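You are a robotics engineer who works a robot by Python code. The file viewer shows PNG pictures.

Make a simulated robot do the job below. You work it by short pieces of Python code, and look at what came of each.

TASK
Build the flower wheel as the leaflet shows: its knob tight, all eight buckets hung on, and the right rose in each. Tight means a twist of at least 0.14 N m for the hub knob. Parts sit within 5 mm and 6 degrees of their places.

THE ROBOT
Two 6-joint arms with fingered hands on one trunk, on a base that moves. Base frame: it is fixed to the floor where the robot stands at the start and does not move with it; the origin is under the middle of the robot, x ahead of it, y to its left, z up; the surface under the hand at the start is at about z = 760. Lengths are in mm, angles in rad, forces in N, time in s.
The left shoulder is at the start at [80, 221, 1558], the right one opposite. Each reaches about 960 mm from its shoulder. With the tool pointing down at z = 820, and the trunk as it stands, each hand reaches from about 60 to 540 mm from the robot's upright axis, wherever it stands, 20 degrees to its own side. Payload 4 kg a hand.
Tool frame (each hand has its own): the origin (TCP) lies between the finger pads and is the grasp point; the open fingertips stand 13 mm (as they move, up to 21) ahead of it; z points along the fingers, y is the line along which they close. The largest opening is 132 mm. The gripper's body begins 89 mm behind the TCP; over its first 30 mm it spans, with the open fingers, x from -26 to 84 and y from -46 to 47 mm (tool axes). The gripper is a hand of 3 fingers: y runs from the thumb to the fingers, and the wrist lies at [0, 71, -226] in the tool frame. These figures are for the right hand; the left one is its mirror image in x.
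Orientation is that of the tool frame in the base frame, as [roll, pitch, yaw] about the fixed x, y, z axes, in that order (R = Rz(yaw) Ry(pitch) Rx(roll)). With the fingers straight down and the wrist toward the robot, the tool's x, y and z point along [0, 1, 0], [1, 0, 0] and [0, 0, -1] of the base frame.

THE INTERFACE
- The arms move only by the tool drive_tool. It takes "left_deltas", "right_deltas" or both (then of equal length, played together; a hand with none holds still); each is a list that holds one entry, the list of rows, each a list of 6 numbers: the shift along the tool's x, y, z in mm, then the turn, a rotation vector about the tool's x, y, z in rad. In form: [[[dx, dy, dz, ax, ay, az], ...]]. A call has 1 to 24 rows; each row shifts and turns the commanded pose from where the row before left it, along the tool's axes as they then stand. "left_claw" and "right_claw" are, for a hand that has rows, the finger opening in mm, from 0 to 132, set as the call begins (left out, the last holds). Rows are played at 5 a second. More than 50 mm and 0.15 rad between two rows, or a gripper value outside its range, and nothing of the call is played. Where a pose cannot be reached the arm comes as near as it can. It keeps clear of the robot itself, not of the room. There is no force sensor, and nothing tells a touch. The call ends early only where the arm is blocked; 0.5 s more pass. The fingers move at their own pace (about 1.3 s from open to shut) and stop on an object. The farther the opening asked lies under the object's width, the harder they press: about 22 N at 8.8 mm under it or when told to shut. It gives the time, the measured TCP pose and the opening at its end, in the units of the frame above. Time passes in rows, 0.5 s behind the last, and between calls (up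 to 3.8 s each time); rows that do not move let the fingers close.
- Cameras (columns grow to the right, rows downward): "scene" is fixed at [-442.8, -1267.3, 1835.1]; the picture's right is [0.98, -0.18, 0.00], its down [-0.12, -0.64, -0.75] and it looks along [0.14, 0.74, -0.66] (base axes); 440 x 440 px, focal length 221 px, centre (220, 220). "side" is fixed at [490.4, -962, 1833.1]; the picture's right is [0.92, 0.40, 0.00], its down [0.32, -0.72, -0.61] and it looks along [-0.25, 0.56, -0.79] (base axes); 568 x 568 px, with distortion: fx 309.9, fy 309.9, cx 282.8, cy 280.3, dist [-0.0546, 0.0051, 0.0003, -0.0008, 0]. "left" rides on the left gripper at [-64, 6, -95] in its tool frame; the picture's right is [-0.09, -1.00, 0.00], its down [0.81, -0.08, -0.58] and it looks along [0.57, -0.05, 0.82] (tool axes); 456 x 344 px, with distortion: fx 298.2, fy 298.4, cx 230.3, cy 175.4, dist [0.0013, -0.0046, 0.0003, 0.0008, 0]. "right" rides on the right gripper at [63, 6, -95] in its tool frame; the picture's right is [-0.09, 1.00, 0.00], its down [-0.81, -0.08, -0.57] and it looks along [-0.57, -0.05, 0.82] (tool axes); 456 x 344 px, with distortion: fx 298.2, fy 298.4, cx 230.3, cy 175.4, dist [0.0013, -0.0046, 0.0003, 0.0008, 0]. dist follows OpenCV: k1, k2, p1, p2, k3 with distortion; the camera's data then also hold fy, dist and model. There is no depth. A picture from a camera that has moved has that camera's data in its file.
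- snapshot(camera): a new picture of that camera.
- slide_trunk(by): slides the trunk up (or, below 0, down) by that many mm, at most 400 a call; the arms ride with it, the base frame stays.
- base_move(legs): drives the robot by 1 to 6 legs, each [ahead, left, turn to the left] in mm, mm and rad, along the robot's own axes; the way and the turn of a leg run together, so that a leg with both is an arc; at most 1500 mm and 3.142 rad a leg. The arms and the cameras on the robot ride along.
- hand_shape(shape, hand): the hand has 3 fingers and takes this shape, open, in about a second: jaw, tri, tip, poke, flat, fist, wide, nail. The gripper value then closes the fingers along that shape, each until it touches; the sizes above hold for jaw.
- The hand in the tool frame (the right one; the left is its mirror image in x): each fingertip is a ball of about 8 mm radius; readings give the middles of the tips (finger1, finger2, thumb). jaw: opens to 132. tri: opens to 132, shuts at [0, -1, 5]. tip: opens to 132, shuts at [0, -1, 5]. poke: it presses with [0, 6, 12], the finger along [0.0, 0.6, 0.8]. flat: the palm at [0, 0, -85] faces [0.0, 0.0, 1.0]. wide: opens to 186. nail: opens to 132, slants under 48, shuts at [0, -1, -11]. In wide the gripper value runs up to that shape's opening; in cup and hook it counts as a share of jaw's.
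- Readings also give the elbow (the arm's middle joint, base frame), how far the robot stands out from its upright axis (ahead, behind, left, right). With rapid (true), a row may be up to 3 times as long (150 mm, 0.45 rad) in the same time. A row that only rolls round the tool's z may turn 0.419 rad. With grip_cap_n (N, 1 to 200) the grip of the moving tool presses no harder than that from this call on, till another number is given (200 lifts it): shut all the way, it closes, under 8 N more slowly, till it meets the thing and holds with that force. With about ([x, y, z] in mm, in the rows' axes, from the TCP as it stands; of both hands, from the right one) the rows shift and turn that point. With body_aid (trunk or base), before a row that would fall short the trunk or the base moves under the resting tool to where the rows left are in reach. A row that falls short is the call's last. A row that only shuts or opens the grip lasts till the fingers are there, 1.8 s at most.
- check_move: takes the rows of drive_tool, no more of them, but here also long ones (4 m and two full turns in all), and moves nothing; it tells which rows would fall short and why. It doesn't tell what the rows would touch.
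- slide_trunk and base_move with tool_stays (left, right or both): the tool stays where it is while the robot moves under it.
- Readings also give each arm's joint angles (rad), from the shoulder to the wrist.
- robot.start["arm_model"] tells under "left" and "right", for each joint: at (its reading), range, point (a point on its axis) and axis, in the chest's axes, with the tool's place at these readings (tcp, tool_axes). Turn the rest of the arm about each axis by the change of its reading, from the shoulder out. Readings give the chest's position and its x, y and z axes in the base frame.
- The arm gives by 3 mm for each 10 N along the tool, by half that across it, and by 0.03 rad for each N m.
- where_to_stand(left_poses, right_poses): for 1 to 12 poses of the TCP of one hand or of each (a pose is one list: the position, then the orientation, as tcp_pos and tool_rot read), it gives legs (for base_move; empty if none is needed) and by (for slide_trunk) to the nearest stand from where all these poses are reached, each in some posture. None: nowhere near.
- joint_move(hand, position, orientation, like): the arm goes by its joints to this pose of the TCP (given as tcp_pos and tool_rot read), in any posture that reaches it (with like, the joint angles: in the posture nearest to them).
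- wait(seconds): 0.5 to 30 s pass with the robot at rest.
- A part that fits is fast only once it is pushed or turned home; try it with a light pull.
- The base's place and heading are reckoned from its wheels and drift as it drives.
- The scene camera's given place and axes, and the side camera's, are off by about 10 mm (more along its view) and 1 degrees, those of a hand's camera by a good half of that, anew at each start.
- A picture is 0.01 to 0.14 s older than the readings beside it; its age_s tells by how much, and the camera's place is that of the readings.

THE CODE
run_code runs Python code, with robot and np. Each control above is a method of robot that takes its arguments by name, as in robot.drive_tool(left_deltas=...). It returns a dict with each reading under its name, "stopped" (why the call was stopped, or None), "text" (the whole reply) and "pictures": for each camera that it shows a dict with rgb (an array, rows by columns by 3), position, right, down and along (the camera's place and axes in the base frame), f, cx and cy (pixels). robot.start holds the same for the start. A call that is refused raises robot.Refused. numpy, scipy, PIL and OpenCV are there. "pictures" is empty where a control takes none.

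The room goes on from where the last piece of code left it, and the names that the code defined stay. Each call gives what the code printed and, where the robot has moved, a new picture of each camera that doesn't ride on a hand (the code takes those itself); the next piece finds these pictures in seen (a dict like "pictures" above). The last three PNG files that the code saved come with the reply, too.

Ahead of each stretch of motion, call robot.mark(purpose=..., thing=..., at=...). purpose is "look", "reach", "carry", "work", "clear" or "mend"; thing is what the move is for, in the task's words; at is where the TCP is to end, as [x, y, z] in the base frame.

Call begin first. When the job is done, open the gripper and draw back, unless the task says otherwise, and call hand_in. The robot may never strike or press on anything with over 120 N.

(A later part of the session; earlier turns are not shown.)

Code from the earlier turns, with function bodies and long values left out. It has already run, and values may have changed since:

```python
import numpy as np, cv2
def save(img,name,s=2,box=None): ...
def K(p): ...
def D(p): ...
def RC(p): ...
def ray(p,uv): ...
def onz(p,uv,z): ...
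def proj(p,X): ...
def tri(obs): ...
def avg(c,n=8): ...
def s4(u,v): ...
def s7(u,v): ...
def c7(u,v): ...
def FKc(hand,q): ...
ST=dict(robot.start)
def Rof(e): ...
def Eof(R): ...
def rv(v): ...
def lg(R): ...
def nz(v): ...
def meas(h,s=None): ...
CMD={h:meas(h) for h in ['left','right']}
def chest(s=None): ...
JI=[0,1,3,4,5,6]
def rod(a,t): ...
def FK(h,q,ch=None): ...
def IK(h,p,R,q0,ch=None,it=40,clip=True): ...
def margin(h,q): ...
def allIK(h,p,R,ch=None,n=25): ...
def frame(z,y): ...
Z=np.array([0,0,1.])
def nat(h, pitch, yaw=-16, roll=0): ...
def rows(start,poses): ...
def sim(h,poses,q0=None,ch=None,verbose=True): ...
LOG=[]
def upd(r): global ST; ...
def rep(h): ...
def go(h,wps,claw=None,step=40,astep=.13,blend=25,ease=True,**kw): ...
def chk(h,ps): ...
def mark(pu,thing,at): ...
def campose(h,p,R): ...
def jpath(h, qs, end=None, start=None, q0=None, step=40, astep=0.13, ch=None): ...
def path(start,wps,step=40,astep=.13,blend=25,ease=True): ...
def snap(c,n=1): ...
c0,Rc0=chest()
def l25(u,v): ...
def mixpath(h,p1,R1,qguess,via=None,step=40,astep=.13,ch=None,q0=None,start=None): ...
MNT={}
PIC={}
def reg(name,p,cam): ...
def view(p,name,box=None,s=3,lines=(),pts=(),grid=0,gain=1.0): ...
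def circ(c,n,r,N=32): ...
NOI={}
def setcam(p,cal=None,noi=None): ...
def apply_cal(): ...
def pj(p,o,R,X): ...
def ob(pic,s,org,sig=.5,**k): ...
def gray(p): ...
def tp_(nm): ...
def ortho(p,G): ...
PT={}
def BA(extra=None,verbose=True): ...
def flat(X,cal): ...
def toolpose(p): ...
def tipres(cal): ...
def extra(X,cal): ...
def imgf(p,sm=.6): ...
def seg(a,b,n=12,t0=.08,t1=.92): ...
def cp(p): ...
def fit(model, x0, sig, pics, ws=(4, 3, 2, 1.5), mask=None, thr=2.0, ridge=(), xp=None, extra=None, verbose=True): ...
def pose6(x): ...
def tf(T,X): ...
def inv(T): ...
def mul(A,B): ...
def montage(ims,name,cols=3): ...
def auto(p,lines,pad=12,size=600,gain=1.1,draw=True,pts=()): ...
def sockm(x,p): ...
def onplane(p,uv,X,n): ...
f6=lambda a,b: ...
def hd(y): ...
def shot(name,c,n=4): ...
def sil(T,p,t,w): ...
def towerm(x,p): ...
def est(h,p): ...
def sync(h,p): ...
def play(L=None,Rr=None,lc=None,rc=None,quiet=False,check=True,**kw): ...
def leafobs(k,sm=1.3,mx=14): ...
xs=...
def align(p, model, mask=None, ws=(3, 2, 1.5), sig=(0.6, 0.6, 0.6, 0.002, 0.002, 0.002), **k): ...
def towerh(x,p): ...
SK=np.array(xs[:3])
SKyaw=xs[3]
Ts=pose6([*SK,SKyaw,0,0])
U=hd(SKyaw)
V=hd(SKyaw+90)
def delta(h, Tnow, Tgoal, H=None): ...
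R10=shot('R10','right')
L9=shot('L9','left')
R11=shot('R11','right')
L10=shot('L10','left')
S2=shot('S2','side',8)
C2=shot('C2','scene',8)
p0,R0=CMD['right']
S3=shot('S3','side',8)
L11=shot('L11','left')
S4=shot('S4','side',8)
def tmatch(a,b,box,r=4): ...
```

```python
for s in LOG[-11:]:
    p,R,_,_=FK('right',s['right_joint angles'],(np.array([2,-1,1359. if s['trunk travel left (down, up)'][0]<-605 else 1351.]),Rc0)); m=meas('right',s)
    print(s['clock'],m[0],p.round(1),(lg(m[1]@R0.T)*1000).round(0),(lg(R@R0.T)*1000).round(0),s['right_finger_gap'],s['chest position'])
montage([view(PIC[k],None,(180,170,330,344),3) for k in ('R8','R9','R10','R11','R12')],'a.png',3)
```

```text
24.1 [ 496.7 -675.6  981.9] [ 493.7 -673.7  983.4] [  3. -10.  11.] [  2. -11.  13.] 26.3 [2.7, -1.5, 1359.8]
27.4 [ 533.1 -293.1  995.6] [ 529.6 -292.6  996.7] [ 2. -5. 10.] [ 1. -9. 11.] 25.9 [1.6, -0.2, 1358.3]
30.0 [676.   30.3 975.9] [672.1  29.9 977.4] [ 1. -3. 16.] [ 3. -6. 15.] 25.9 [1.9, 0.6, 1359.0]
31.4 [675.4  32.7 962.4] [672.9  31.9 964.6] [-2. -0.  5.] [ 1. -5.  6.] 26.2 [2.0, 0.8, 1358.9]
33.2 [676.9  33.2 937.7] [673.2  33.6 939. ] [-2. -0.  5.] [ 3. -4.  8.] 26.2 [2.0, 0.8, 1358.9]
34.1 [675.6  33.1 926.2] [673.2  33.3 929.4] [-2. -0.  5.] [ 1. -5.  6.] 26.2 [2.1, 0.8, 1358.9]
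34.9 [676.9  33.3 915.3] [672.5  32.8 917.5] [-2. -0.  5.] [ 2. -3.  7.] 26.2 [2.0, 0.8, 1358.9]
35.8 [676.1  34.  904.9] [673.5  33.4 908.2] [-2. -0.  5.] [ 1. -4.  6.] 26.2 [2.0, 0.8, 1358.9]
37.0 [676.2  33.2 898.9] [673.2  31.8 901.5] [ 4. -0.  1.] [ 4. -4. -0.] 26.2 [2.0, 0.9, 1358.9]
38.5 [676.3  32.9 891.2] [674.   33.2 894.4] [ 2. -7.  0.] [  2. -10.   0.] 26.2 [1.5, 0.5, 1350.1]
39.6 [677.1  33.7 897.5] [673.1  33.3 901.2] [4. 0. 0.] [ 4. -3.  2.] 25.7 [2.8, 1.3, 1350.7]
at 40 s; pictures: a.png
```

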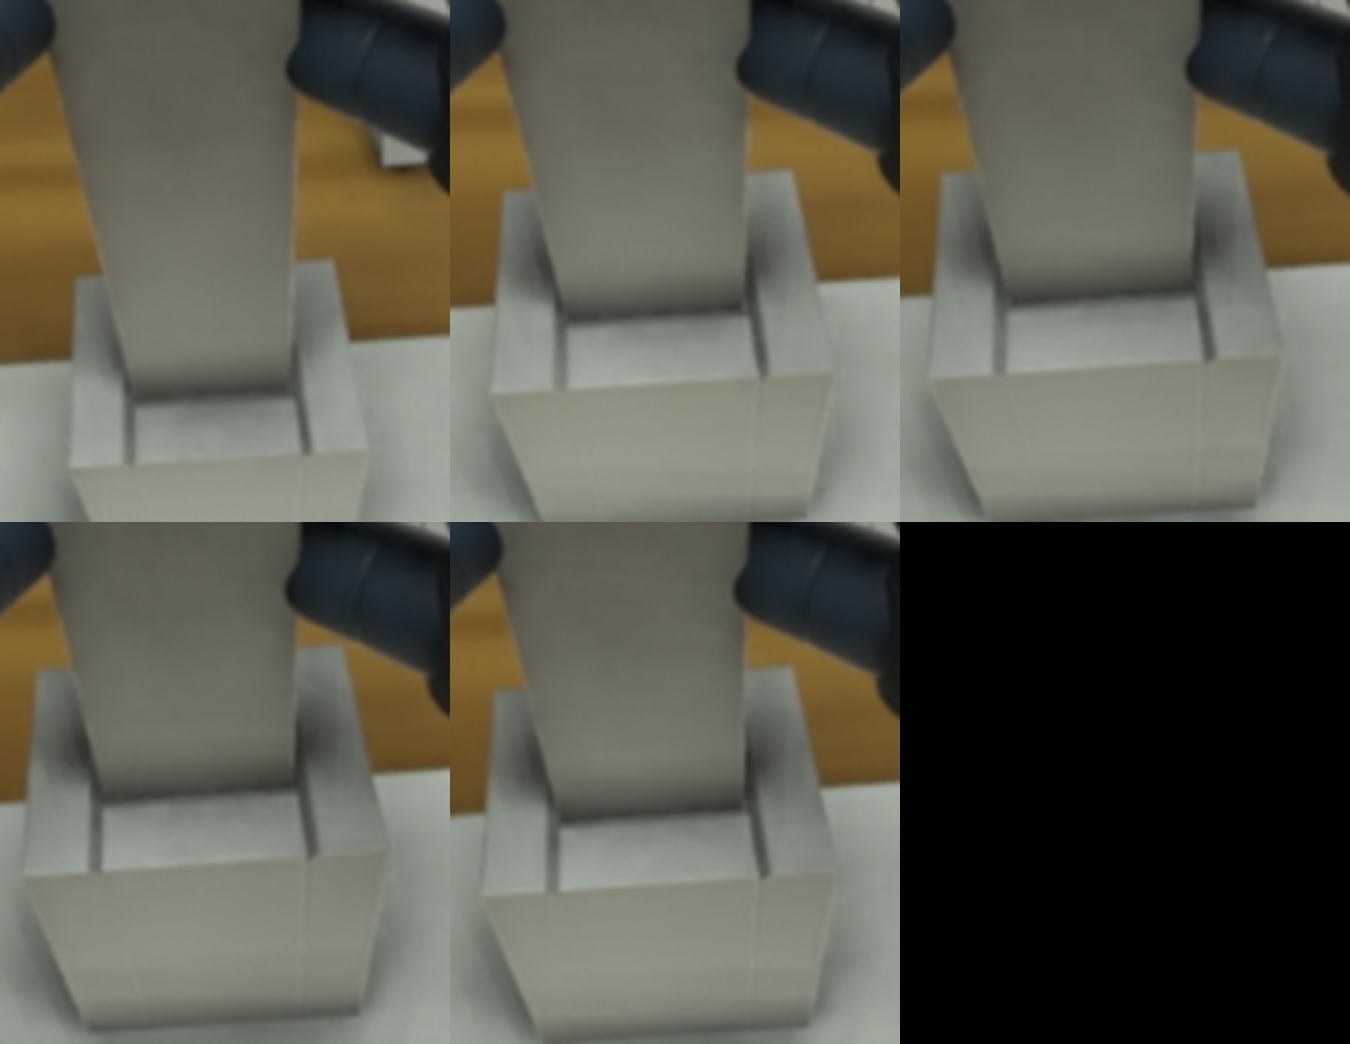

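```python
def sockR(p):
    L=sockm(xs,p); T=Ts; a,b,h=xs[4]/2,xs[5]/2,xs[8]
    return [L[1],L[2],L[3],L[7],tf(T,seg((a,b,0),(a,b-9,0),4,.2,.9)),tf(T,seg((a,-b,0),(a,-b+7,0),4,.2,.9)),L[8],tf(T,seg((-a,-b,0),(-a,-b,-h))),L[9],tf(T,seg((xs[9],-40,-h),(xs[9],-95,-h))),tf(T,seg((xs[9],40,-h),(xs[9],95,-h)))]
for k in ('R7','R8','R9','R10','R11','R12'):
    p=PIC[k]; align(p,sockR,ws=(3,2,1.5),sig=(2,2,2,.004,.004,.004),verbose=False); tp,tR=toolpose(p)
    print(k,tp.round(2),(tp-p['cmd'][0]).round(2),(lg(tR@p['cmd'][1].T)*1000).round(1),fit.sd[:3].round(2))
for k in ('L8','L9','L10','L11'):
    align(PIC[k],lambda p:[l for i,l in enumerate(sockm(xs,p)) if i not in (0,4,5,6,12)],mask=lambda p,uv:(uv[:,0]>72)&(uv[:,0]<385),verbose=False)
print(tmatch(PIC['L9'],PIC['L10'],(300,30,330,60),10),tmatch(PIC['L10'],PIC['L11'],(300,40,330,70),12))
```

```text
R7 [677.15  31.   961.67] [ 0.42 -0.51 -2.83] [-1.3  3.6  9.3] [0.56 0.78 0.76]
R8 [677.71  31.74 935.89] [ 0.59 -0.09 -3.61] [-1.5  2.9  9. ] [0.43 0.7  0.52]
R9 [677.38  32.1  905.1 ] [ 0.26  0.28 -4.4 ] [-2.3  2.6  8.3] [0.31 0.55 0.34]
R10 [677.14  30.96 898.89] [ 0.28  0.1  -2.62] [1.4 2.  2.5] [0.28 0.5  0.3 ]
R11 [676.57  31.35 892.2 ] [-0.29  0.49 -1.3 ] [2.8 1.5 3. ] [0.27 0.49 0.27]
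R12 [677.32  31.64 897.76] [ 0.46  0.78 -3.74] [1.1 3.7 3.1] [0.29 0.5  0.28]
[-0.104 -1.07   0.937] [ 2.267 -9.983  0.822]
at 40 s; pictures: none, as the robot has not moved
```

```python
p1,R0=CMD['right']
mark('work','tower into base',p1-Z*12)
go('right',[(p1-Z*12.5,R0)],step=4,ease=False)
def exactR(name):
    p=shot(name,'right'); align(p,sockR,ws=(3,2,1.5),sig=(2,2,2,.004,.004,.004),verbose=False); tp,tR=toolpose(p)
    print(name,tp.round(2),(tp-p['cmd'][0]).round(2),(lg(tR@p['cmd'][1].T)*1000).round(1)); return p
R13=exactR('R13'); S5=shot('S5','side',12)
go('right',[(p1-Z*4.8,R0)],step=4,ease=False)
R14=exactR('R14'); S6=shot('S6','side',12)
print('top',tmatch(S3,S5,(418,233,438,247)),tmatch(S3,S6,(418,233,438,247)),tmatch(S3,S2,(418,233,438,247)))
```

```text
["right joints allow a turn about the tool's z of: [0.0, 0.0]"]
right t 40.9 pos [675.3  32.9 891.8] err [-1.554  2.041  2.798] rot err [ 0.    -0.008  0.   ] gap 25.7 q [-0.604  0.168  0.     1.337 -1.309 -0.195  2.998]
R13 cam-tool minus cmd [-0.1  0.8  2.2] [ 0.1 -8.1  1.6]
R13 [676.79  31.33 891.58] [-0.07  0.47  2.58] [ 0.7 -5.4  2.9]
["right joints allow a turn about the tool's z of: [0.0, 0.0]"]
right t 41.8 pos [676.6  33.  892.9] err [-0.254  2.141 -3.802] rot err [0.002 0.001 0.002] gap 25.7 q [-0.604  0.164  0.     1.353 -1.229 -0.199  2.922]
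R14 cam-tool minus cmd [-0.8  1.  -4.3] [-0.3 -1.4  2.2]
R14 [676.72  31.36 892.26] [-0.14  0.5  -4.44] [1.  2.1 3.1]
top [0.119 0.085 0.992] [0.128 0.068 0.99 ] [0.045 0.088 0.992]
at 42 s; pictures: scene, side
```

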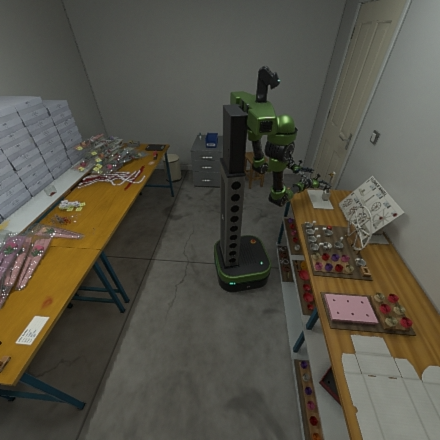

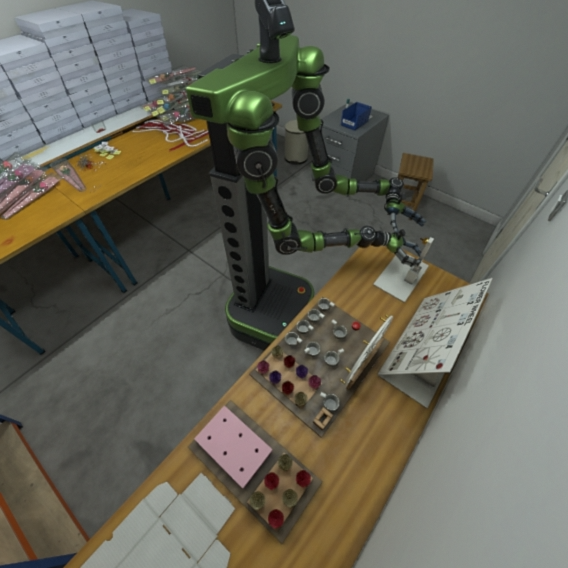

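```python
def cylsil(T,p,a,b,r,n=6,t0=.15,t1=.85):
    A=tf(T,a);B=tf(T,b); d=nz(B-A); v=p['position']-A; v=v-d*(v@d); D_=np.linalg.norm(v); v/=D_; s=np.cross(d,v); c=r/D_; sn=np.sqrt(max(0,1-c*c))
    return [seg(A+r*(c*v+k*sn*s),B+r*(c*v+k*sn*s),n,t0,t1) for k in (1,-1)]
def arc(T,x,r,a0,a1,n=10):
    t=np.radians(np.linspace(a0,a1,n)); return tf(T,np.c_[np.full(n,x),-r*np.cos(t),r*np.sin(t)])
def pol(x,r,a): a=np.radians(a); return np.array([x,-r*np.cos(a),r*np.sin(a)])
# wheel frame: x along the axle away from the robot, origin mid hub. params 6.. : Ro,Ri,rim t, spoke w, spoke t, hub a, hub t, hole, Rpin, pin r, pin len
def wheelm(x,p,parts='rshp'):
    T=pose6(x); Ro,Ri,rt,sw,st_,ha,ht,ho,Rp,pr,pl=x[6:17]; o=tf(inv(T),p['position']); L=[]
    for k in range(8):
        a=22.5+45*k; e=pol(0,1,a); t_=pol(0,1,a+90)
        if 'r' in parts:
            m=pol(0,1,a+22.5)
            L.append(arc(T,rt/2 if o@m>Ro else -rt/2,Ro,a+6,a+39)); L.append(arc(T,rt/2 if o@m<Ri else -rt/2,Ri,a+6,a+39))
        if 's' in parts:
            s=np.sign(o@t_)
            for c in (t_*s*sw/2+[st_/2,0,0],-t_*s*sw/2-[st_/2,0,0]): L.append(tf(T,seg(e*34+c,e*(Ri-6)+c,8,0,1)))
        if 'p' in parts: L+=cylsil(T,p,pol(-rt/2,Rp,a),pol(-rt/2-pl,Rp,a),pr,5,.25,.75)
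        if 't' in parts:
            c=tf(T,pol(-rt/2-pl+pr,Rp,a)); v=nz(c-p['position']); d=-T[1][:,0]; d=nz(d-v*(d@v)); s=np.cross(v,d); t=np.radians(np.linspace(-50,50,4)); L.append(c+pr*(np.outer(np.cos(t),d)+np.outer(np.sin(t),s)))
    if 'h' in parts:
        for w in (ha/2,ho/2):
            c=[(-ht/2,w,w),(-ht/2,-w,w),(-ht/2,-w,-w),(-ht/2,w,-w)]
            for i in range(4): L.append(tf(T,seg(c[i],c[(i+1)%4],6,.15,.85)))
        w=ha/2
        if o[1]>w: L.append(tf(T,seg((ht/2,w,w),(ht/2,w,-w),8))); L.append(tf(T,seg((ht/2,w,w),(-ht/2,w,w),3,.3,.7)))
        if o[2]>w: L.append(tf(T,seg((ht/2,w,w),(ht/2,-w,w),8)))
    return L
def fingermask(p,m=4):
    # pixels hidden by the hand's own fingers (bluish or near black)
    if 'fm' not in p:
        I=cv2.GaussianBlur(p['rgb'].astype(np.float32),(0,0),1); b=(I[...,2]>I[...,0]*1.18+2)&(I[...,1]>I[...,0]*1.05)
        p['fm']=cv2.dilate(b.astype(np.uint8),np.ones((2*m+1,2*m+1),np.uint8))>0
    return p['fm']
def nofing(p,uv):
    if p['cam'] not in MNT: return np.ones(len(uv),bool)
    fm=fingermask(p); i=np.clip(np.round(uv).astype(int),0,[455,343]); return ~fm[i[:,1],i[:,0]]
pp=np.array([PT[k] for k in ('p157','p202','p247','p292','p337')]); print(pp)
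xw=np.array([583.5,-456.5,905.3,-17.3,0,0,136,122,5,5,5,40,12,18.5,129,3,22.])
pics=[PIC[k] for k in ('L3','L4','R1')]
view(PIC['L4'],'a.png',(130,0,370,180),5,lines=wheelm(xw,PIC['L4'],'rshpt')); view(PIC['R1'],'b.png',(0,0,240,290),4,lines=wheelm(xw,PIC['R1'],'rshpt'))
```

```text
[[ 599.067 -337.531  953.34 ]
 [ 599.913 -335.92   854.633]
 [ 579.823 -404.095  784.26 ]
 [ 550.466 -499.325  783.696]
 [ 528.289 -566.079  854.933]]
at 42 s; pictures: a.png, b.png
```

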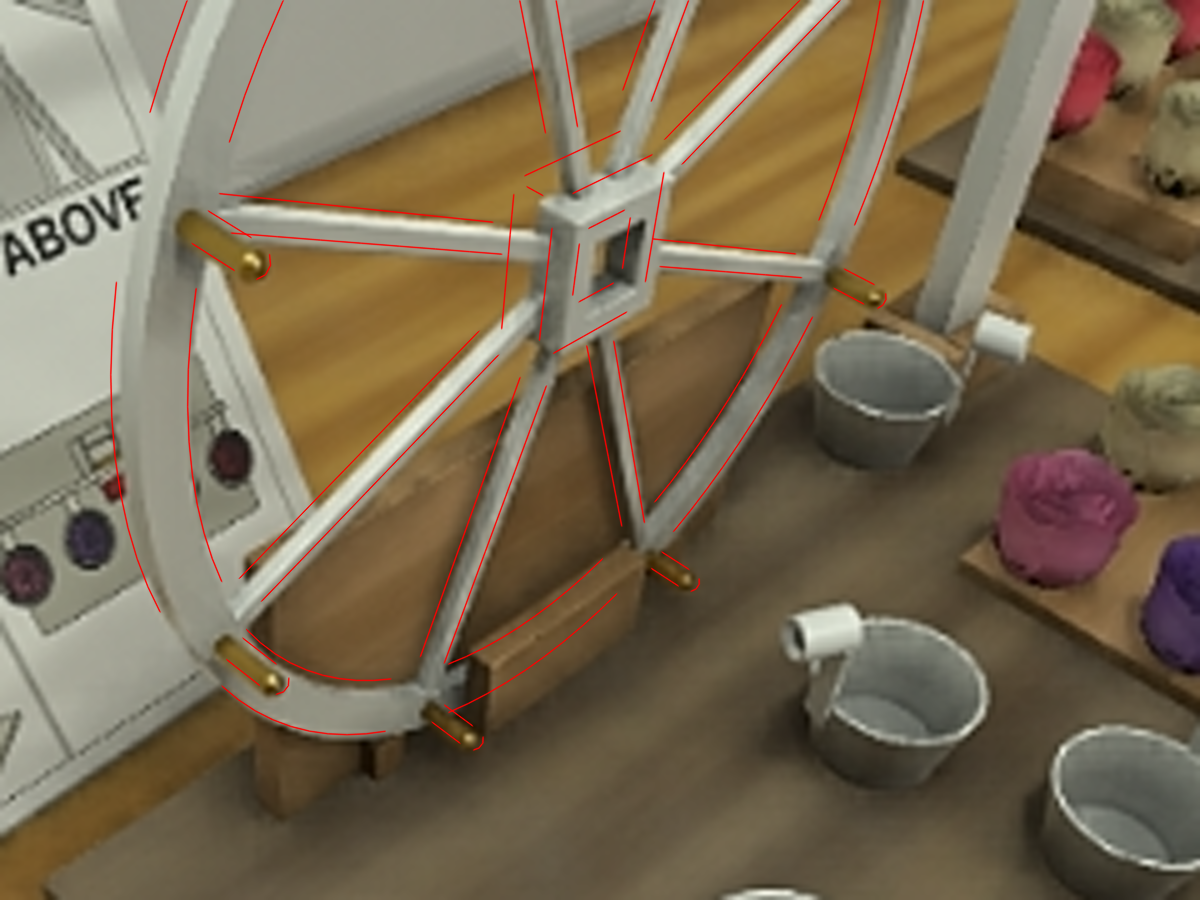

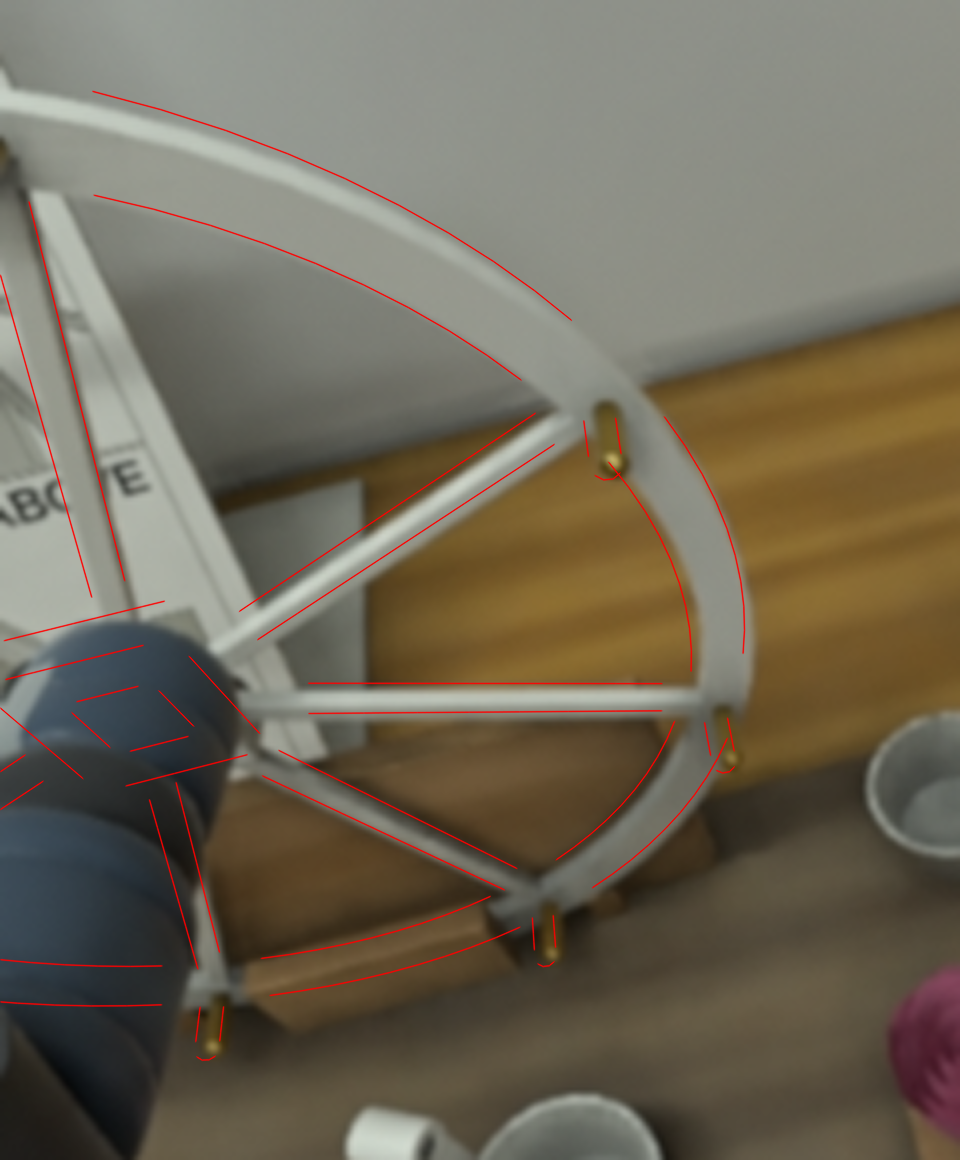

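```python
xw=np.array([582,-458.3,903.7,-17.3,0,0,136,122.5,5,5,5,36,10,18,129,2.8,20.])
def m_(p,uv):
    ok=nofing(p,uv)
    if p['name']=='L4': ok&=~((uv[:,0]>221)&(uv[:,0]<259)&(uv[:,1]>108))
    if p['name']=='R1': ok&=~((uv[:,0]<62)&(uv[:,1]>150))&~((uv[:,0]<124)&(uv[:,1]>222))
    if p['name']=='L3': ok&=(uv[:,0]<400)&~((uv[:,0]>365)&(uv[:,1]>300))
    return ok
xw=fit(lambda x,p:wheelm(x,p,'rshpt' if p['name']=='L4' else 'rspt'),xw,[3,3,3,1,2,2]+[2,2,1,1,1,3,2,1,1,.5,2],pics,ws=(2.5,2,1.5,1.2),mask=m_)
view(PIC['L4'],'a.png',(130,0,370,180),5,lines=wheelm(xw,PIC['L4'],'rshpt')); view(PIC['R1'],'b.png',(0,0,240,290),3,lines=wheelm(xw,PIC['R1'],'rspt'))
view(PIC['L4'],'c.png',(225,20,275,80),14,gain=1.1)
```

```text
fit [ 581.79  -456.708  904.165  -17.234    0.003   -0.351  135.93   123.552    5.769    5.513    4.515   33.751   16.849   17.655  129.894    2.647
   17.284] 
 sd [0.089 0.081 0.109 0.046 0.043 0.072 0.15  0.155 0.31  0.258 0.28  0.586 0.393 0.519 0.12  0.084 0.274] [('L3', 117, 0.18), ('L4', 274, 0.2), ('R1', 153, 0.3)]
at 42 s; pictures: a.png, b.png, c.png
```

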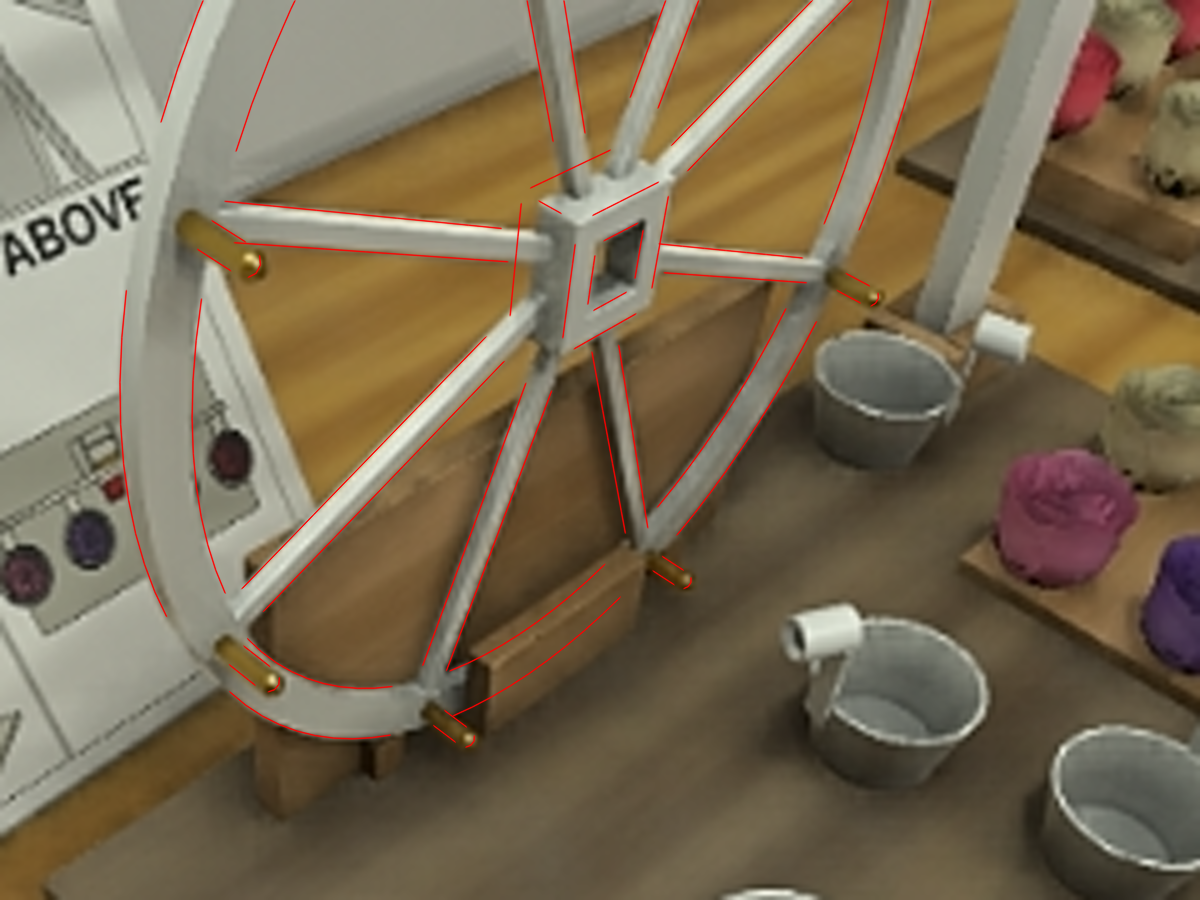

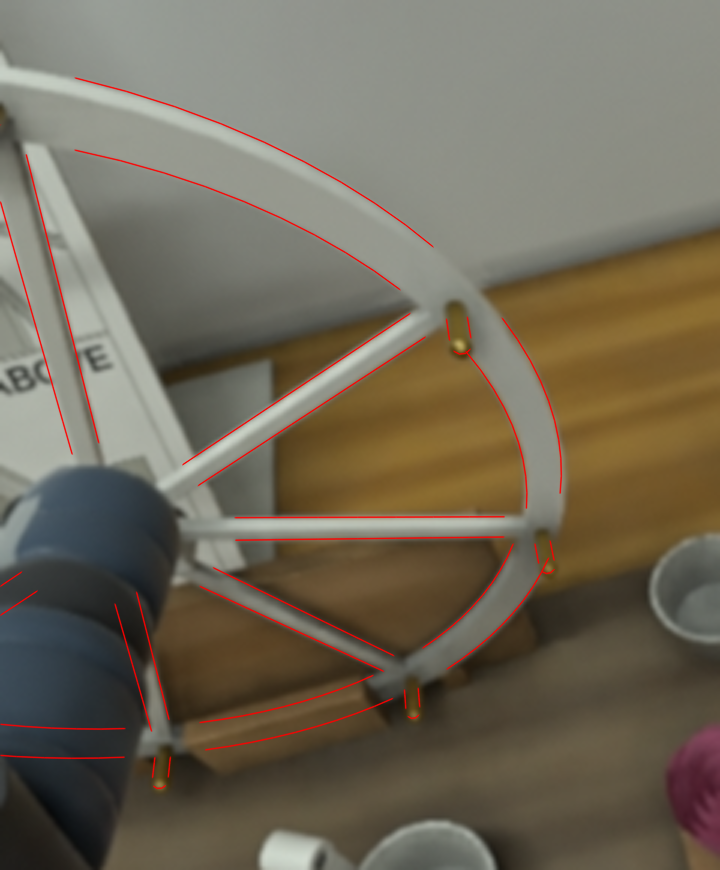

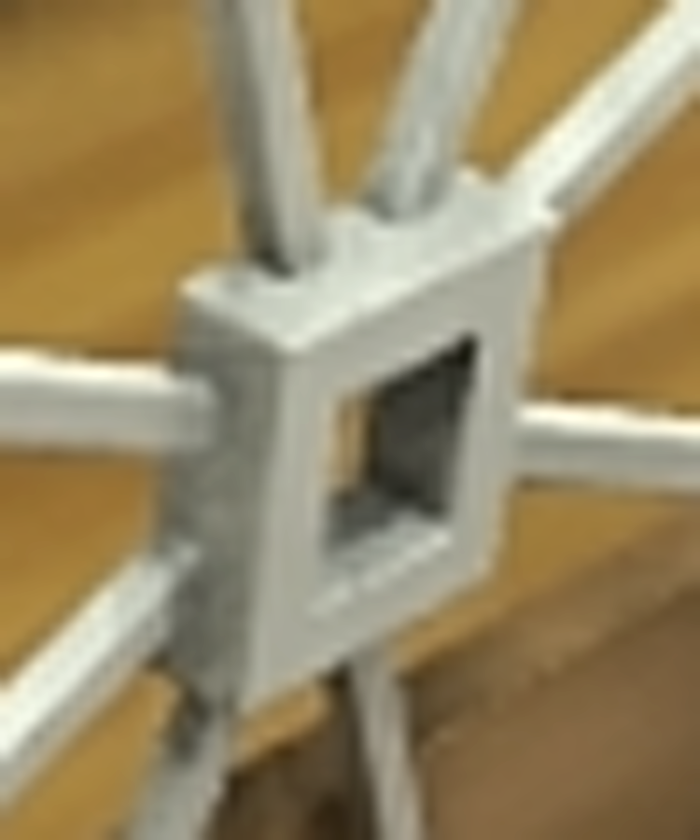

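```python
print([(s['right_finger_gap'],s['right_fingertips']) for s in LOG[4:8]])
def wheelm(x,p,parts='rshp'):
    T=pose6(x); Ro,Ri,rt,sr,hb,ha,hf,ho,Rp,pr,pl=x[6:17]; o=tf(inv(T),p['position']); L=[]
    for k in range(8):
        a=22.5+45*k; e=pol(0,1,a)
        if 'r' in parts:
            m=pol(0,1,a+22.5)
            L.append(arc(T,rt/2 if o@m>Ro else -rt/2,Ro,a+6,a+39)); L.append(arc(T,rt/2 if o@m<Ri else -rt/2,Ri,a+6,a+39))
        if 's' in parts: L+=cylsil(T,p,e*34,e*(Ri-6),sr,10,0,1)
        if 'p' in parts: L+=cylsil(T,p,pol(-rt/2,Rp,a),pol(-rt/2-pl,Rp,a),pr,5,.25,.75)
        if 't' in parts:
            c=tf(T,pol(-rt/2-pl+pr,Rp,a)); v=nz(c-p['position']); d=-T[1][:,0]; d=nz(d-v*(d@v)); s=np.cross(v,d); t=np.radians(np.linspace(-50,50,4)); L.append(c+pr*(np.outer(np.cos(t),d)+np.outer(np.sin(t),s)))
    if 'h' in parts:
        for w in (ha/2,ho/2):
            c=[(-hf,w,w),(-hf,-w,w),(-hf,-w,-w),(-hf,w,-w)]
            for i in range(4): L.append(tf(T,seg(c[i],c[(i+1)%4],8,.12,.88)))
        w=ha/2
        if o[1]>w: L.append(tf(T,seg((hb,w,w),(hb,w,-w),8))); L.append(tf(T,seg((hb,w,w),(-hf,w,w),3,.3,.7)))
        if o[2]>w: L.append(tf(T,seg((hb,w,w),(hb,-w,w),8)))
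    return L
xw[9]=3;xw[10]=3.5;xw[11]=35;xw[12]=8
xw=fit(lambda x,p:wheelm(x,p,'rshpt' if p['name']=='L4' else 'rspt'),xw,[3,3,3,1,2,2]+[2,2,1,1,1,3,2,1,1,.5,2],pics,ws=(1.5,1.2),mask=m_)
def wgrasp(xw,pit=2):
    Tw=pose6(xw); R=Tw[1]@nat('right',pit,0); return Tw[0]+R[:,1]*14.6-R[:,2]*4.8,R
pg,Rg=wgrasp(xw); Uw=hd(xw[3]); ppre=pg-Uw*58
CMD['right']=(CMD['right'][0]+[0,.5,-3.2],CMD['right'][1])
p0,R0=CMD['right']
psR=path(CMD['right'],[(p0-U*42+Z*10,R0),(np.array([610,-80,940.]),nat('right',12,-20)),(np.array([560,-300,940.]),nat('right',8,-24)),(np.array([520,-400,925.]),nat('right',5,-20)),(ppre,Rg)],step=38)
Q,E=sim('right',psR)
for q,(p,R) in zip(Q,psR): print(p.round(),q[JI].round(2),FK('right',q)[2][3].round())
chk('right',psR)
pLw=np.array([615,215,1020.]);RLw=nat('left',6,-44)
psL=path(CMD['left'],[(pLw,RLw)],step=25); sim('left',psL); AX=np.r_[SK[:2],994]-U*20; print(proj(campose('left',pLw,RLw),AX))
```

```text
[(69.4, [[11.9, 43.6, 4.8], [-12.1, 43.3, 4.6], [0.1, -44.2, 4.2]]), (51.6, [[12.3, 34.0, 5.2], [-12.2, 32.6, 4.1], [-0.7, -35.7, 4.2]]), (26.3, [[12.4, 19.9, 4.9], [-12.1, 20.5, 5.8], [-0.1, -21.1, 3.1]]), (26.3, [[12.4, 19.9, 4.9], [-12.1, 20.5, 5.8], [-0.1, -21.1, 3.1]])]
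fit [ 581.783 -456.657  904.212  -17.237    0.022   -0.344  135.876  123.6      5.899    3.377    3.326   33.516    8.647   17.61   129.951    2.631
   17.08 ] 
 sd [0.084 0.076 0.101 0.046 0.041 0.071 0.149 0.154 0.311 0.053 0.456 0.543 0.179 0.462 0.121 0.084 0.28 ] [('L3', 122, 0.24), ('L4', 314, 0.2), ('R1', 170, 0.32)]
right n 16 maxerr 0.0001 minmargin 0.14 maxstep 0.37 qend [ 0.86  -0.178  0.     1.668  1.574 -1.257 -0.057]
[656.  37. 899.] [-0.63  0.13  1.41 -1.16 -0.24  2.86] [ 148. -169.  984.]
[634.  26. 908.] [-0.65  0.06  1.53 -1.03 -0.28  2.72] [ 127. -183.  979.]
[625.  -9. 919.] [-0.59 -0.01  1.65 -0.79 -0.29  2.48] [ 108. -200.  976.]
[618. -44. 929.] [-0.53 -0.07  1.75 -0.55 -0.3   2.25] [  89. -213.  975.]
[610. -79. 938.] [-0.46 -0.13  1.84 -0.33 -0.31  2.03] [  70. -223.  975.]
[ 602. -116.  940.] [-0.38 -0.19  1.89 -0.1  -0.29  1.8 ] [  50. -230.  976.]
[ 594. -153.  940.] [-0.28 -0.24  1.93  0.21 -0.27  1.48] [  30. -233.  978.]
[ 585. -189.  940.] [-0.17 -0.28  1.96  0.56 -0.28  1.12] [  13. -230.  981.]
[ 577. -226.  940.] [-0.05 -0.31  1.98  0.88 -0.34  0.8 ] [   0. -223.  983.]
[ 568. -263.  940.] [ 0.08 -0.33  1.98  1.1  -0.42  0.57] [  -7. -212.  985.]
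[ 559. -299.  939.] [ 0.22 -0.34  1.98  1.25 -0.54  0.4 ] [  -9. -199.  986.]
[ 546. -334.  935.] [ 0.39 -0.35  1.96  1.38 -0.7   0.25] [  -6. -184.  986.]
[ 533. -368.  930.] [ 0.55 -0.33  1.92  1.45 -0.89  0.16] [   6. -173.  984.]
[ 521. -403.  923.] [ 0.7  -0.29  1.85  1.5  -1.06  0.08] [  25. -172.  981.]
[ 518. -438.  910.] [ 0.82 -0.21  1.73  1.56 -1.2  -0.02] [  51. -187.  977.]
[ 517. -452.  904.] [ 0.86 -0.18  1.67  1.57 -1.26 -0.06] [  61. -197.  976.]
every row is in reach
right fingertips at the last pose, as now bent (base frame): [[516.0, -472.0, 915.0], [516.0, -472.0, 891.0], [527.0, -433.0, 904.0]]
left n 6 maxerr 0.0000 minmargin 0.09 maxstep 0.05 qend [ 0.439  0.242  0.     1.58   1.573 -1.917  0.305]
[338.526  82.372]
at 42 s; pictures: scene, side
```

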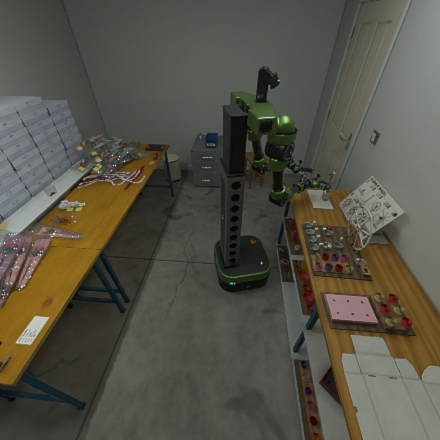

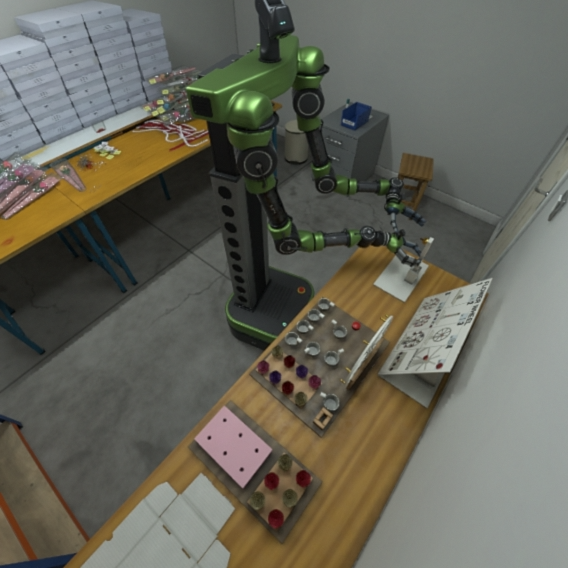

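```python
mark('clear','tower',p0-U*42)
play(Rr=[CMD['right']],rc=55,quiet=True)
mark('reach','wheel',ppre)
play(L=psL,Rr=psR,rc=102)
R15=shot('R15','right');L12=shot('L12','left'); print(ST['right_fingertips'])
view(R15,'a.png',s=2.5,lines=wheelm(xw,R15,'rshpt')); view(L12,'b.png',s=2.5,lines=sockm(xs,L12))
```

```text
["right joints allow a turn about the tool's z of: [0.0, 0.0]"]
["left joints allow a turn about the tool's z of: [3.316, -2.618]", "right joints allow a turn about the tool's z of: [1.571, -4.014]"]
left t 46.9 pos [ 618.9  216.8 1018.7] err [ 3.9  1.8 -1.3] rot err [-0.001 -0.002  0.001] gap 132.0 q [ 0.447  0.248  0.     1.571  1.576 -1.923  0.298]
right t 46.9 pos [ 518.6 -454.1  904.2] err [ 1.121 -2.107 -0.145] rot err [ 0.004 -0.005  0.003] gap 102.5 q [ 0.864 -0.178  0.     1.672  1.58  -1.265 -0.054]
R15 cam-tool minus cmd [ 1.4 -2.8 -1.1] [ 5.8 -3.2  5.7]
L12 cam-tool minus cmd [ 3.1  1.  -0.6] [ 2.1 -4.1  2.2]
[[11.3, 58.2, 5.5], [-11.8, 58.1, 5.2], [-0.6, -60.0, 4.1]]
at 47 s; pictures: scene, side, a.png, b.png
```

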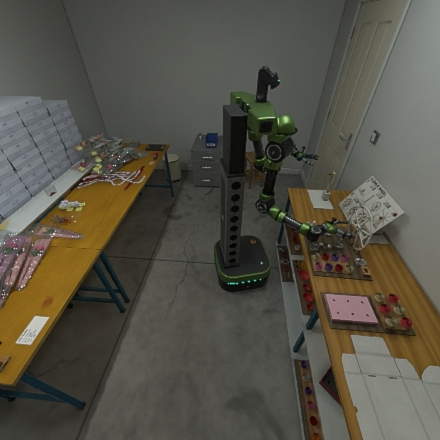

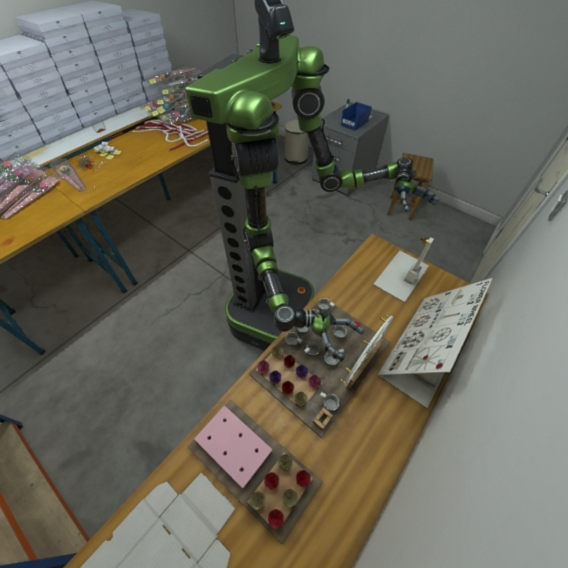

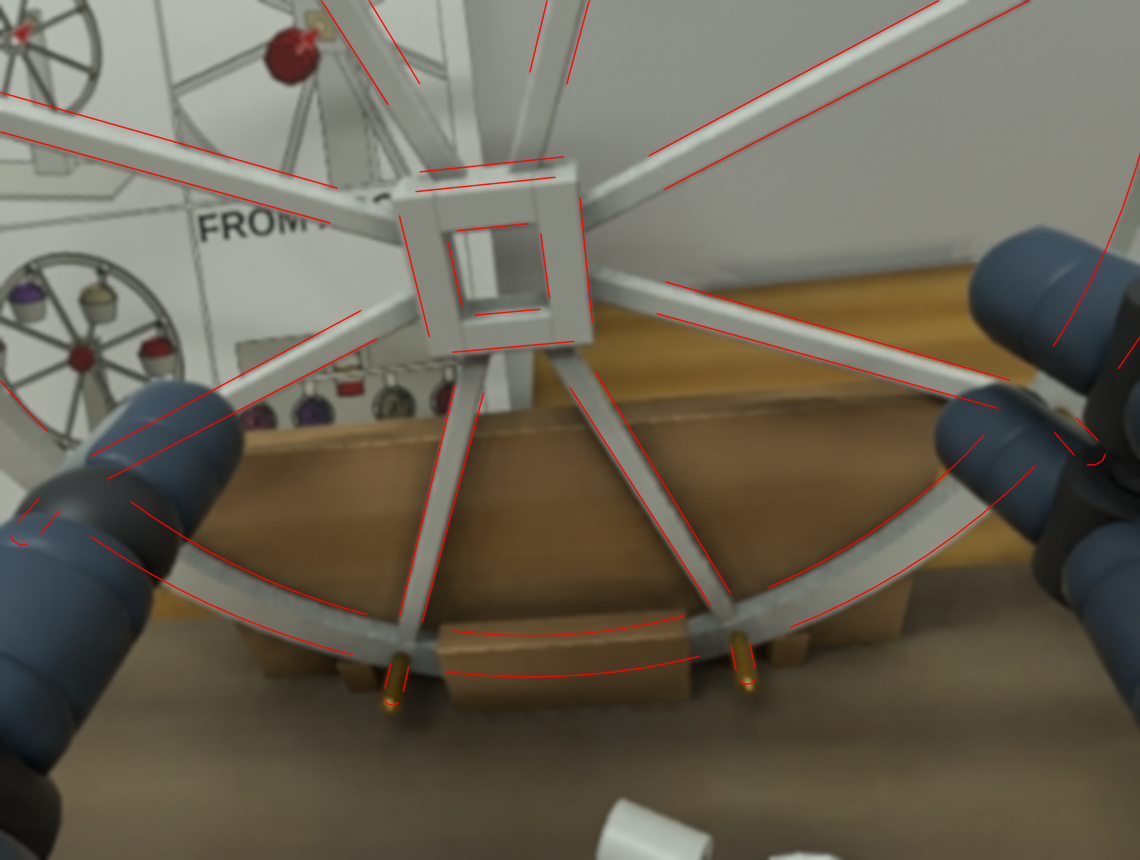

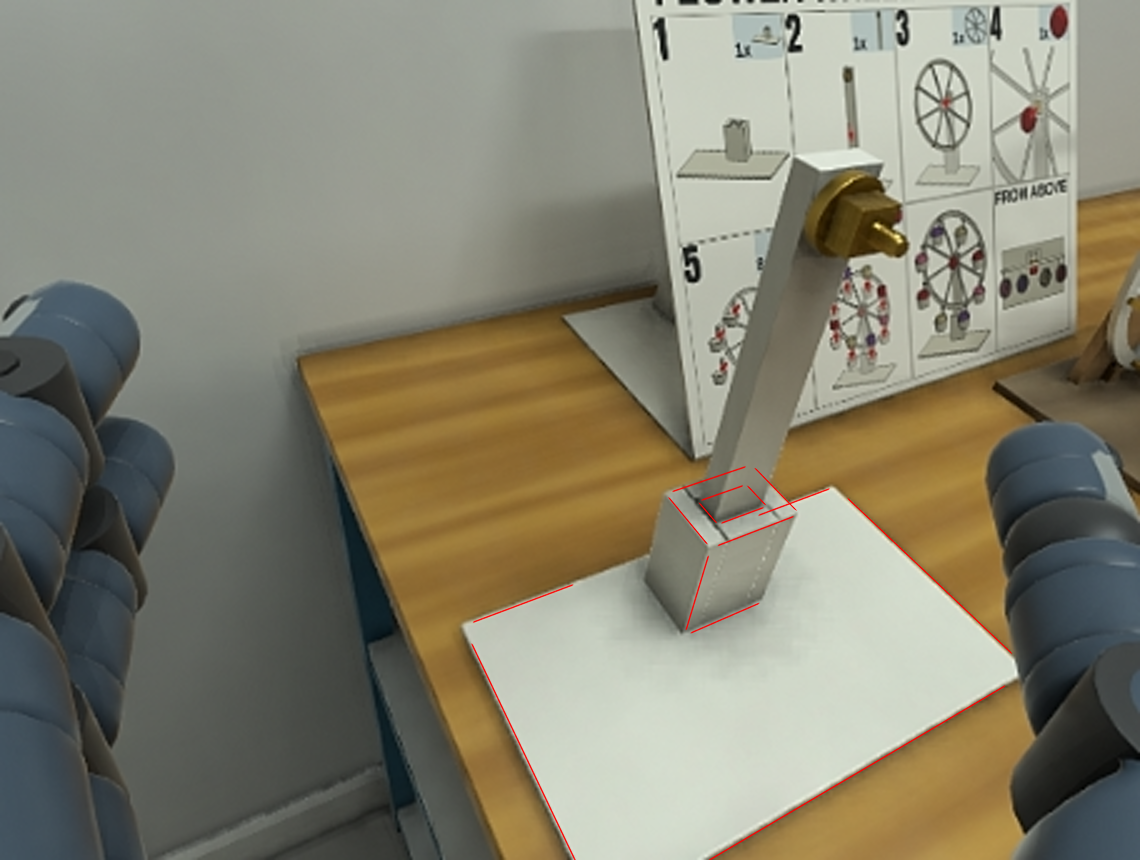

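```python
def m2(p,uv):
    ok=m_(p,uv)
    if p['name']=='R15': ok&=~((uv[:,0]>172)&(uv[:,0]<280)&(uv[:,1]>240))&(uv[:,0]<400)
    return ok
align(R15,lambda p:wheelm(xw,p,'rshpt'),mask=m2,sig=(1,1,1,.002,.002,.002))
xw=fit(lambda x,p:wheelm(x,p,'rshpt' if p['name'] in('L4','R15') else 'rspt'),xw,[3,3,3,1,2,2]+[2,2,1,1,1,3,2,1,1,.5,2],pics+[R15],ws=(2,1.5,1.2),mask=m2)
align(R15,lambda p:wheelm(xw,p,'rshpt'),mask=m2,sig=(1,1,1,.002,.002,.002),ws=(1.5,1.2)); print(NOI['R15'])
align(L12,lambda p:[l for i,l in enumerate(sockm(xs,p)) if i not in (0,4,5,6,12)],mask=nofing)
# axle frame: origin on the tower's front face, x away from the robot
def axlem(x,p,parts='tfbs'):
    T=pose6(x); fr,ft,b,bl,sr,sl,top,tt,tw=x[6:15]; o=tf(inv(T),p['position']); L=[]; b/=2; tw=tw/2
    if 't' in parts:
        T2=(tf(T,(tt/2,0,0)),T[1])
        for a_,b_ in sil(T2,p,tt/2,tw): L.append(tf(T2,seg((a_,b_,-150),(a_,b_,-25),20)))
        if o[1]>40: L.append(tf(T,seg((0,tw,-150),(0,tw,-25),20))); L.append(tf(T,seg((0,tw,top),(tt,tw,top),4,.2,.8)))
        L.append(tf(T,seg((tt,tw,top),(tt,-tw,top),8)))
    a0=np.degrees(np.arctan2(o[2],-o[1]))
    if 'f' in parts: L.append(arc(T,0,fr,a0-75,a0+75,14))
    if 'b' in parts:
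        c=[(-bl,b,b),(-bl,-b,b),(-bl,-b,-b),(-bl,b,-b)]
        for i in range(4): L.append(tf(T,seg(c[i],c[(i+1)%4],6,.15,.85)))
    if 's' in parts:
        L.append(arc(T,-sl,sr,a0+180-80,a0+180+80,8)); L+=cylsil(T,p,(-bl,0,0),(-sl,0,0),sr,3,.6,.9)
    return L
xa=np.r_[SK[:2]-U[:2]*6.8,991.5,SKyaw,0,0,15,4,17,16,3.5,29,15,13.6,29.6]
montage([auto(L12,axlem(xa,L12,'fbs'),pad=18,draw=False),auto(L12,axlem(xa,L12,'fbs'),pad=18)],'a.png',2)
view(R15,'b.png',(100,20,300,200),5,lines=wheelm(xw,R15,'rshpt'))
```

```text
fit [ 0.996 -0.806  0.178  0.001 -0.     0.001] 
 sd [0.316 0.209 0.181 0.001 0.002 0.001] [('R15', 219, 0.38)]
fit [ 581.778 -456.641  904.207  -17.254    0.015   -0.344  135.87   123.625    6.143    3.351    3.392   33.601    8.798   18.126  129.89     2.704
   16.923] 
 sd [0.075 0.042 0.061 0.037 0.028 0.063 0.146 0.148 0.265 0.036 0.371 0.175 0.156 0.15  0.115 0.076 0.239] [('L3', 122, 0.24), ('L4', 316, 0.2), ('R1', 171, 0.34), ('R15', 214, 0.29)]
fit [ 0.056 -0.111 -0.014  0.     0.     0.001] 
 sd [0.298 0.178 0.181 0.001 0.002 0.001] [('R15', 213, 0.27)]
[ 1.051 -0.917  0.164  0.001 -0.     0.001]
fit [-0.199 -0.302 -0.301 -0.001  0.003  0.   ] 
 sd [0.453 0.364 0.403 0.001 0.001 0.001] [('L12', 138, 0.11)]
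at 47 s; pictures: a.png, b.png
```

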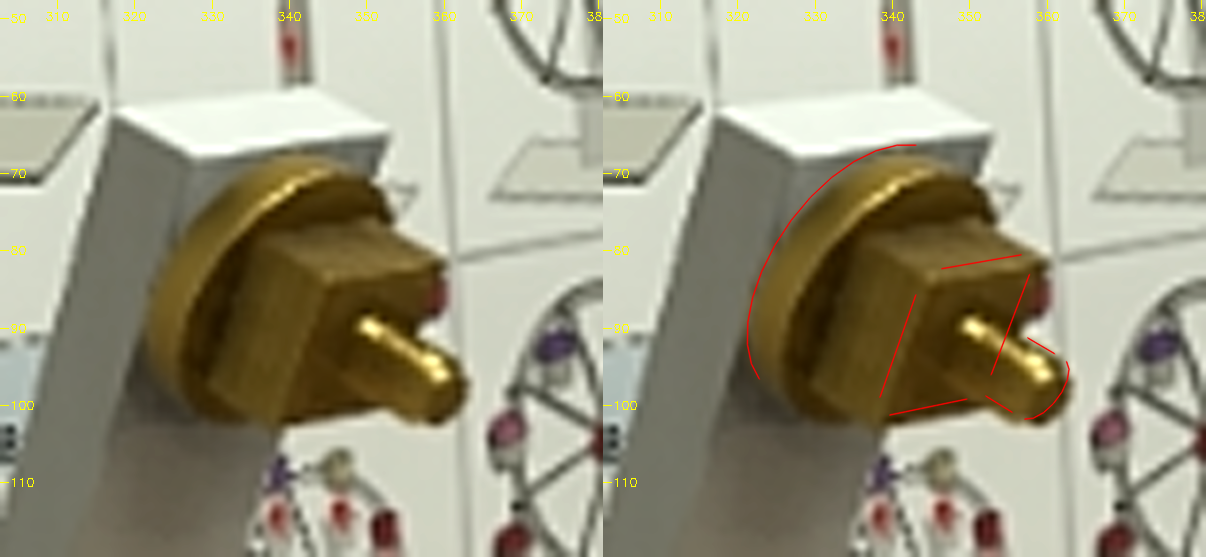

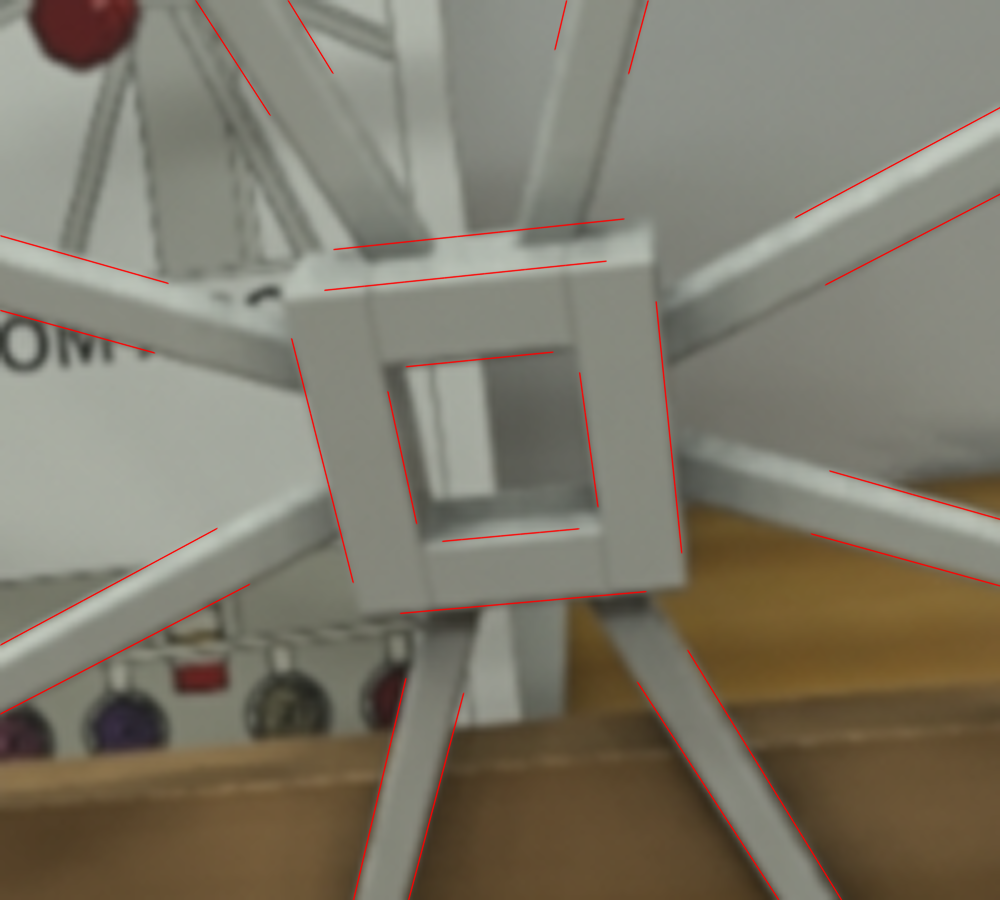

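```python
CMD['right']=toolpose(R15)
pg,Rg=wgrasp(xw); pg=pg+hd(xw[3])*.3
mark('reach','wheel',pg)
go('right',[(pg-Uw*25,Rg),(pg,Rg)],claw=92,step=14,blend=8)
R16=shot('R16','right')
align(R16,lambda p:wheelm(xw,p,'sh'),mask=nofing,sig=(1.5,1.5,1.5,.002,.002,.002))
Tw=pose6(xw); print([tf(inv(Tw),tf(toolpose(R16),t)).round(1) for t in ST['right_fingertips']])
view(R16,'a.png',s=2,lines=wheelm(xw,R16,'rshpt'))
```

```text
["right joints allow a turn about the tool's z of: [1.396, -4.014]"]
right t 48.3 pos [ 572.5 -467.5  905.1] err [-0.652  1.75   0.759] rot err [-0.004  0.002 -0.006] gap 91.9 q [ 0.77  -0.065  0.     1.564  1.58  -1.161 -0.052]
R16 cam-tool minus cmd [-2.3  1.1 -0.6] [-4.2 -1.4 -6. ]
fit [ 1.051 -0.65   0.175  0.001 -0.002 -0.001] 
 sd [0.286 0.173 0.221 0.001 0.002 0.002] [('R16', 142, 0.35)]
[array([ -0.9, -68.3,  11.8]), array([ -2.3, -68.8, -12.7]), array([-1.3, 39.8, -0.5])]
at 48 s; pictures: scene, side, a.png
```

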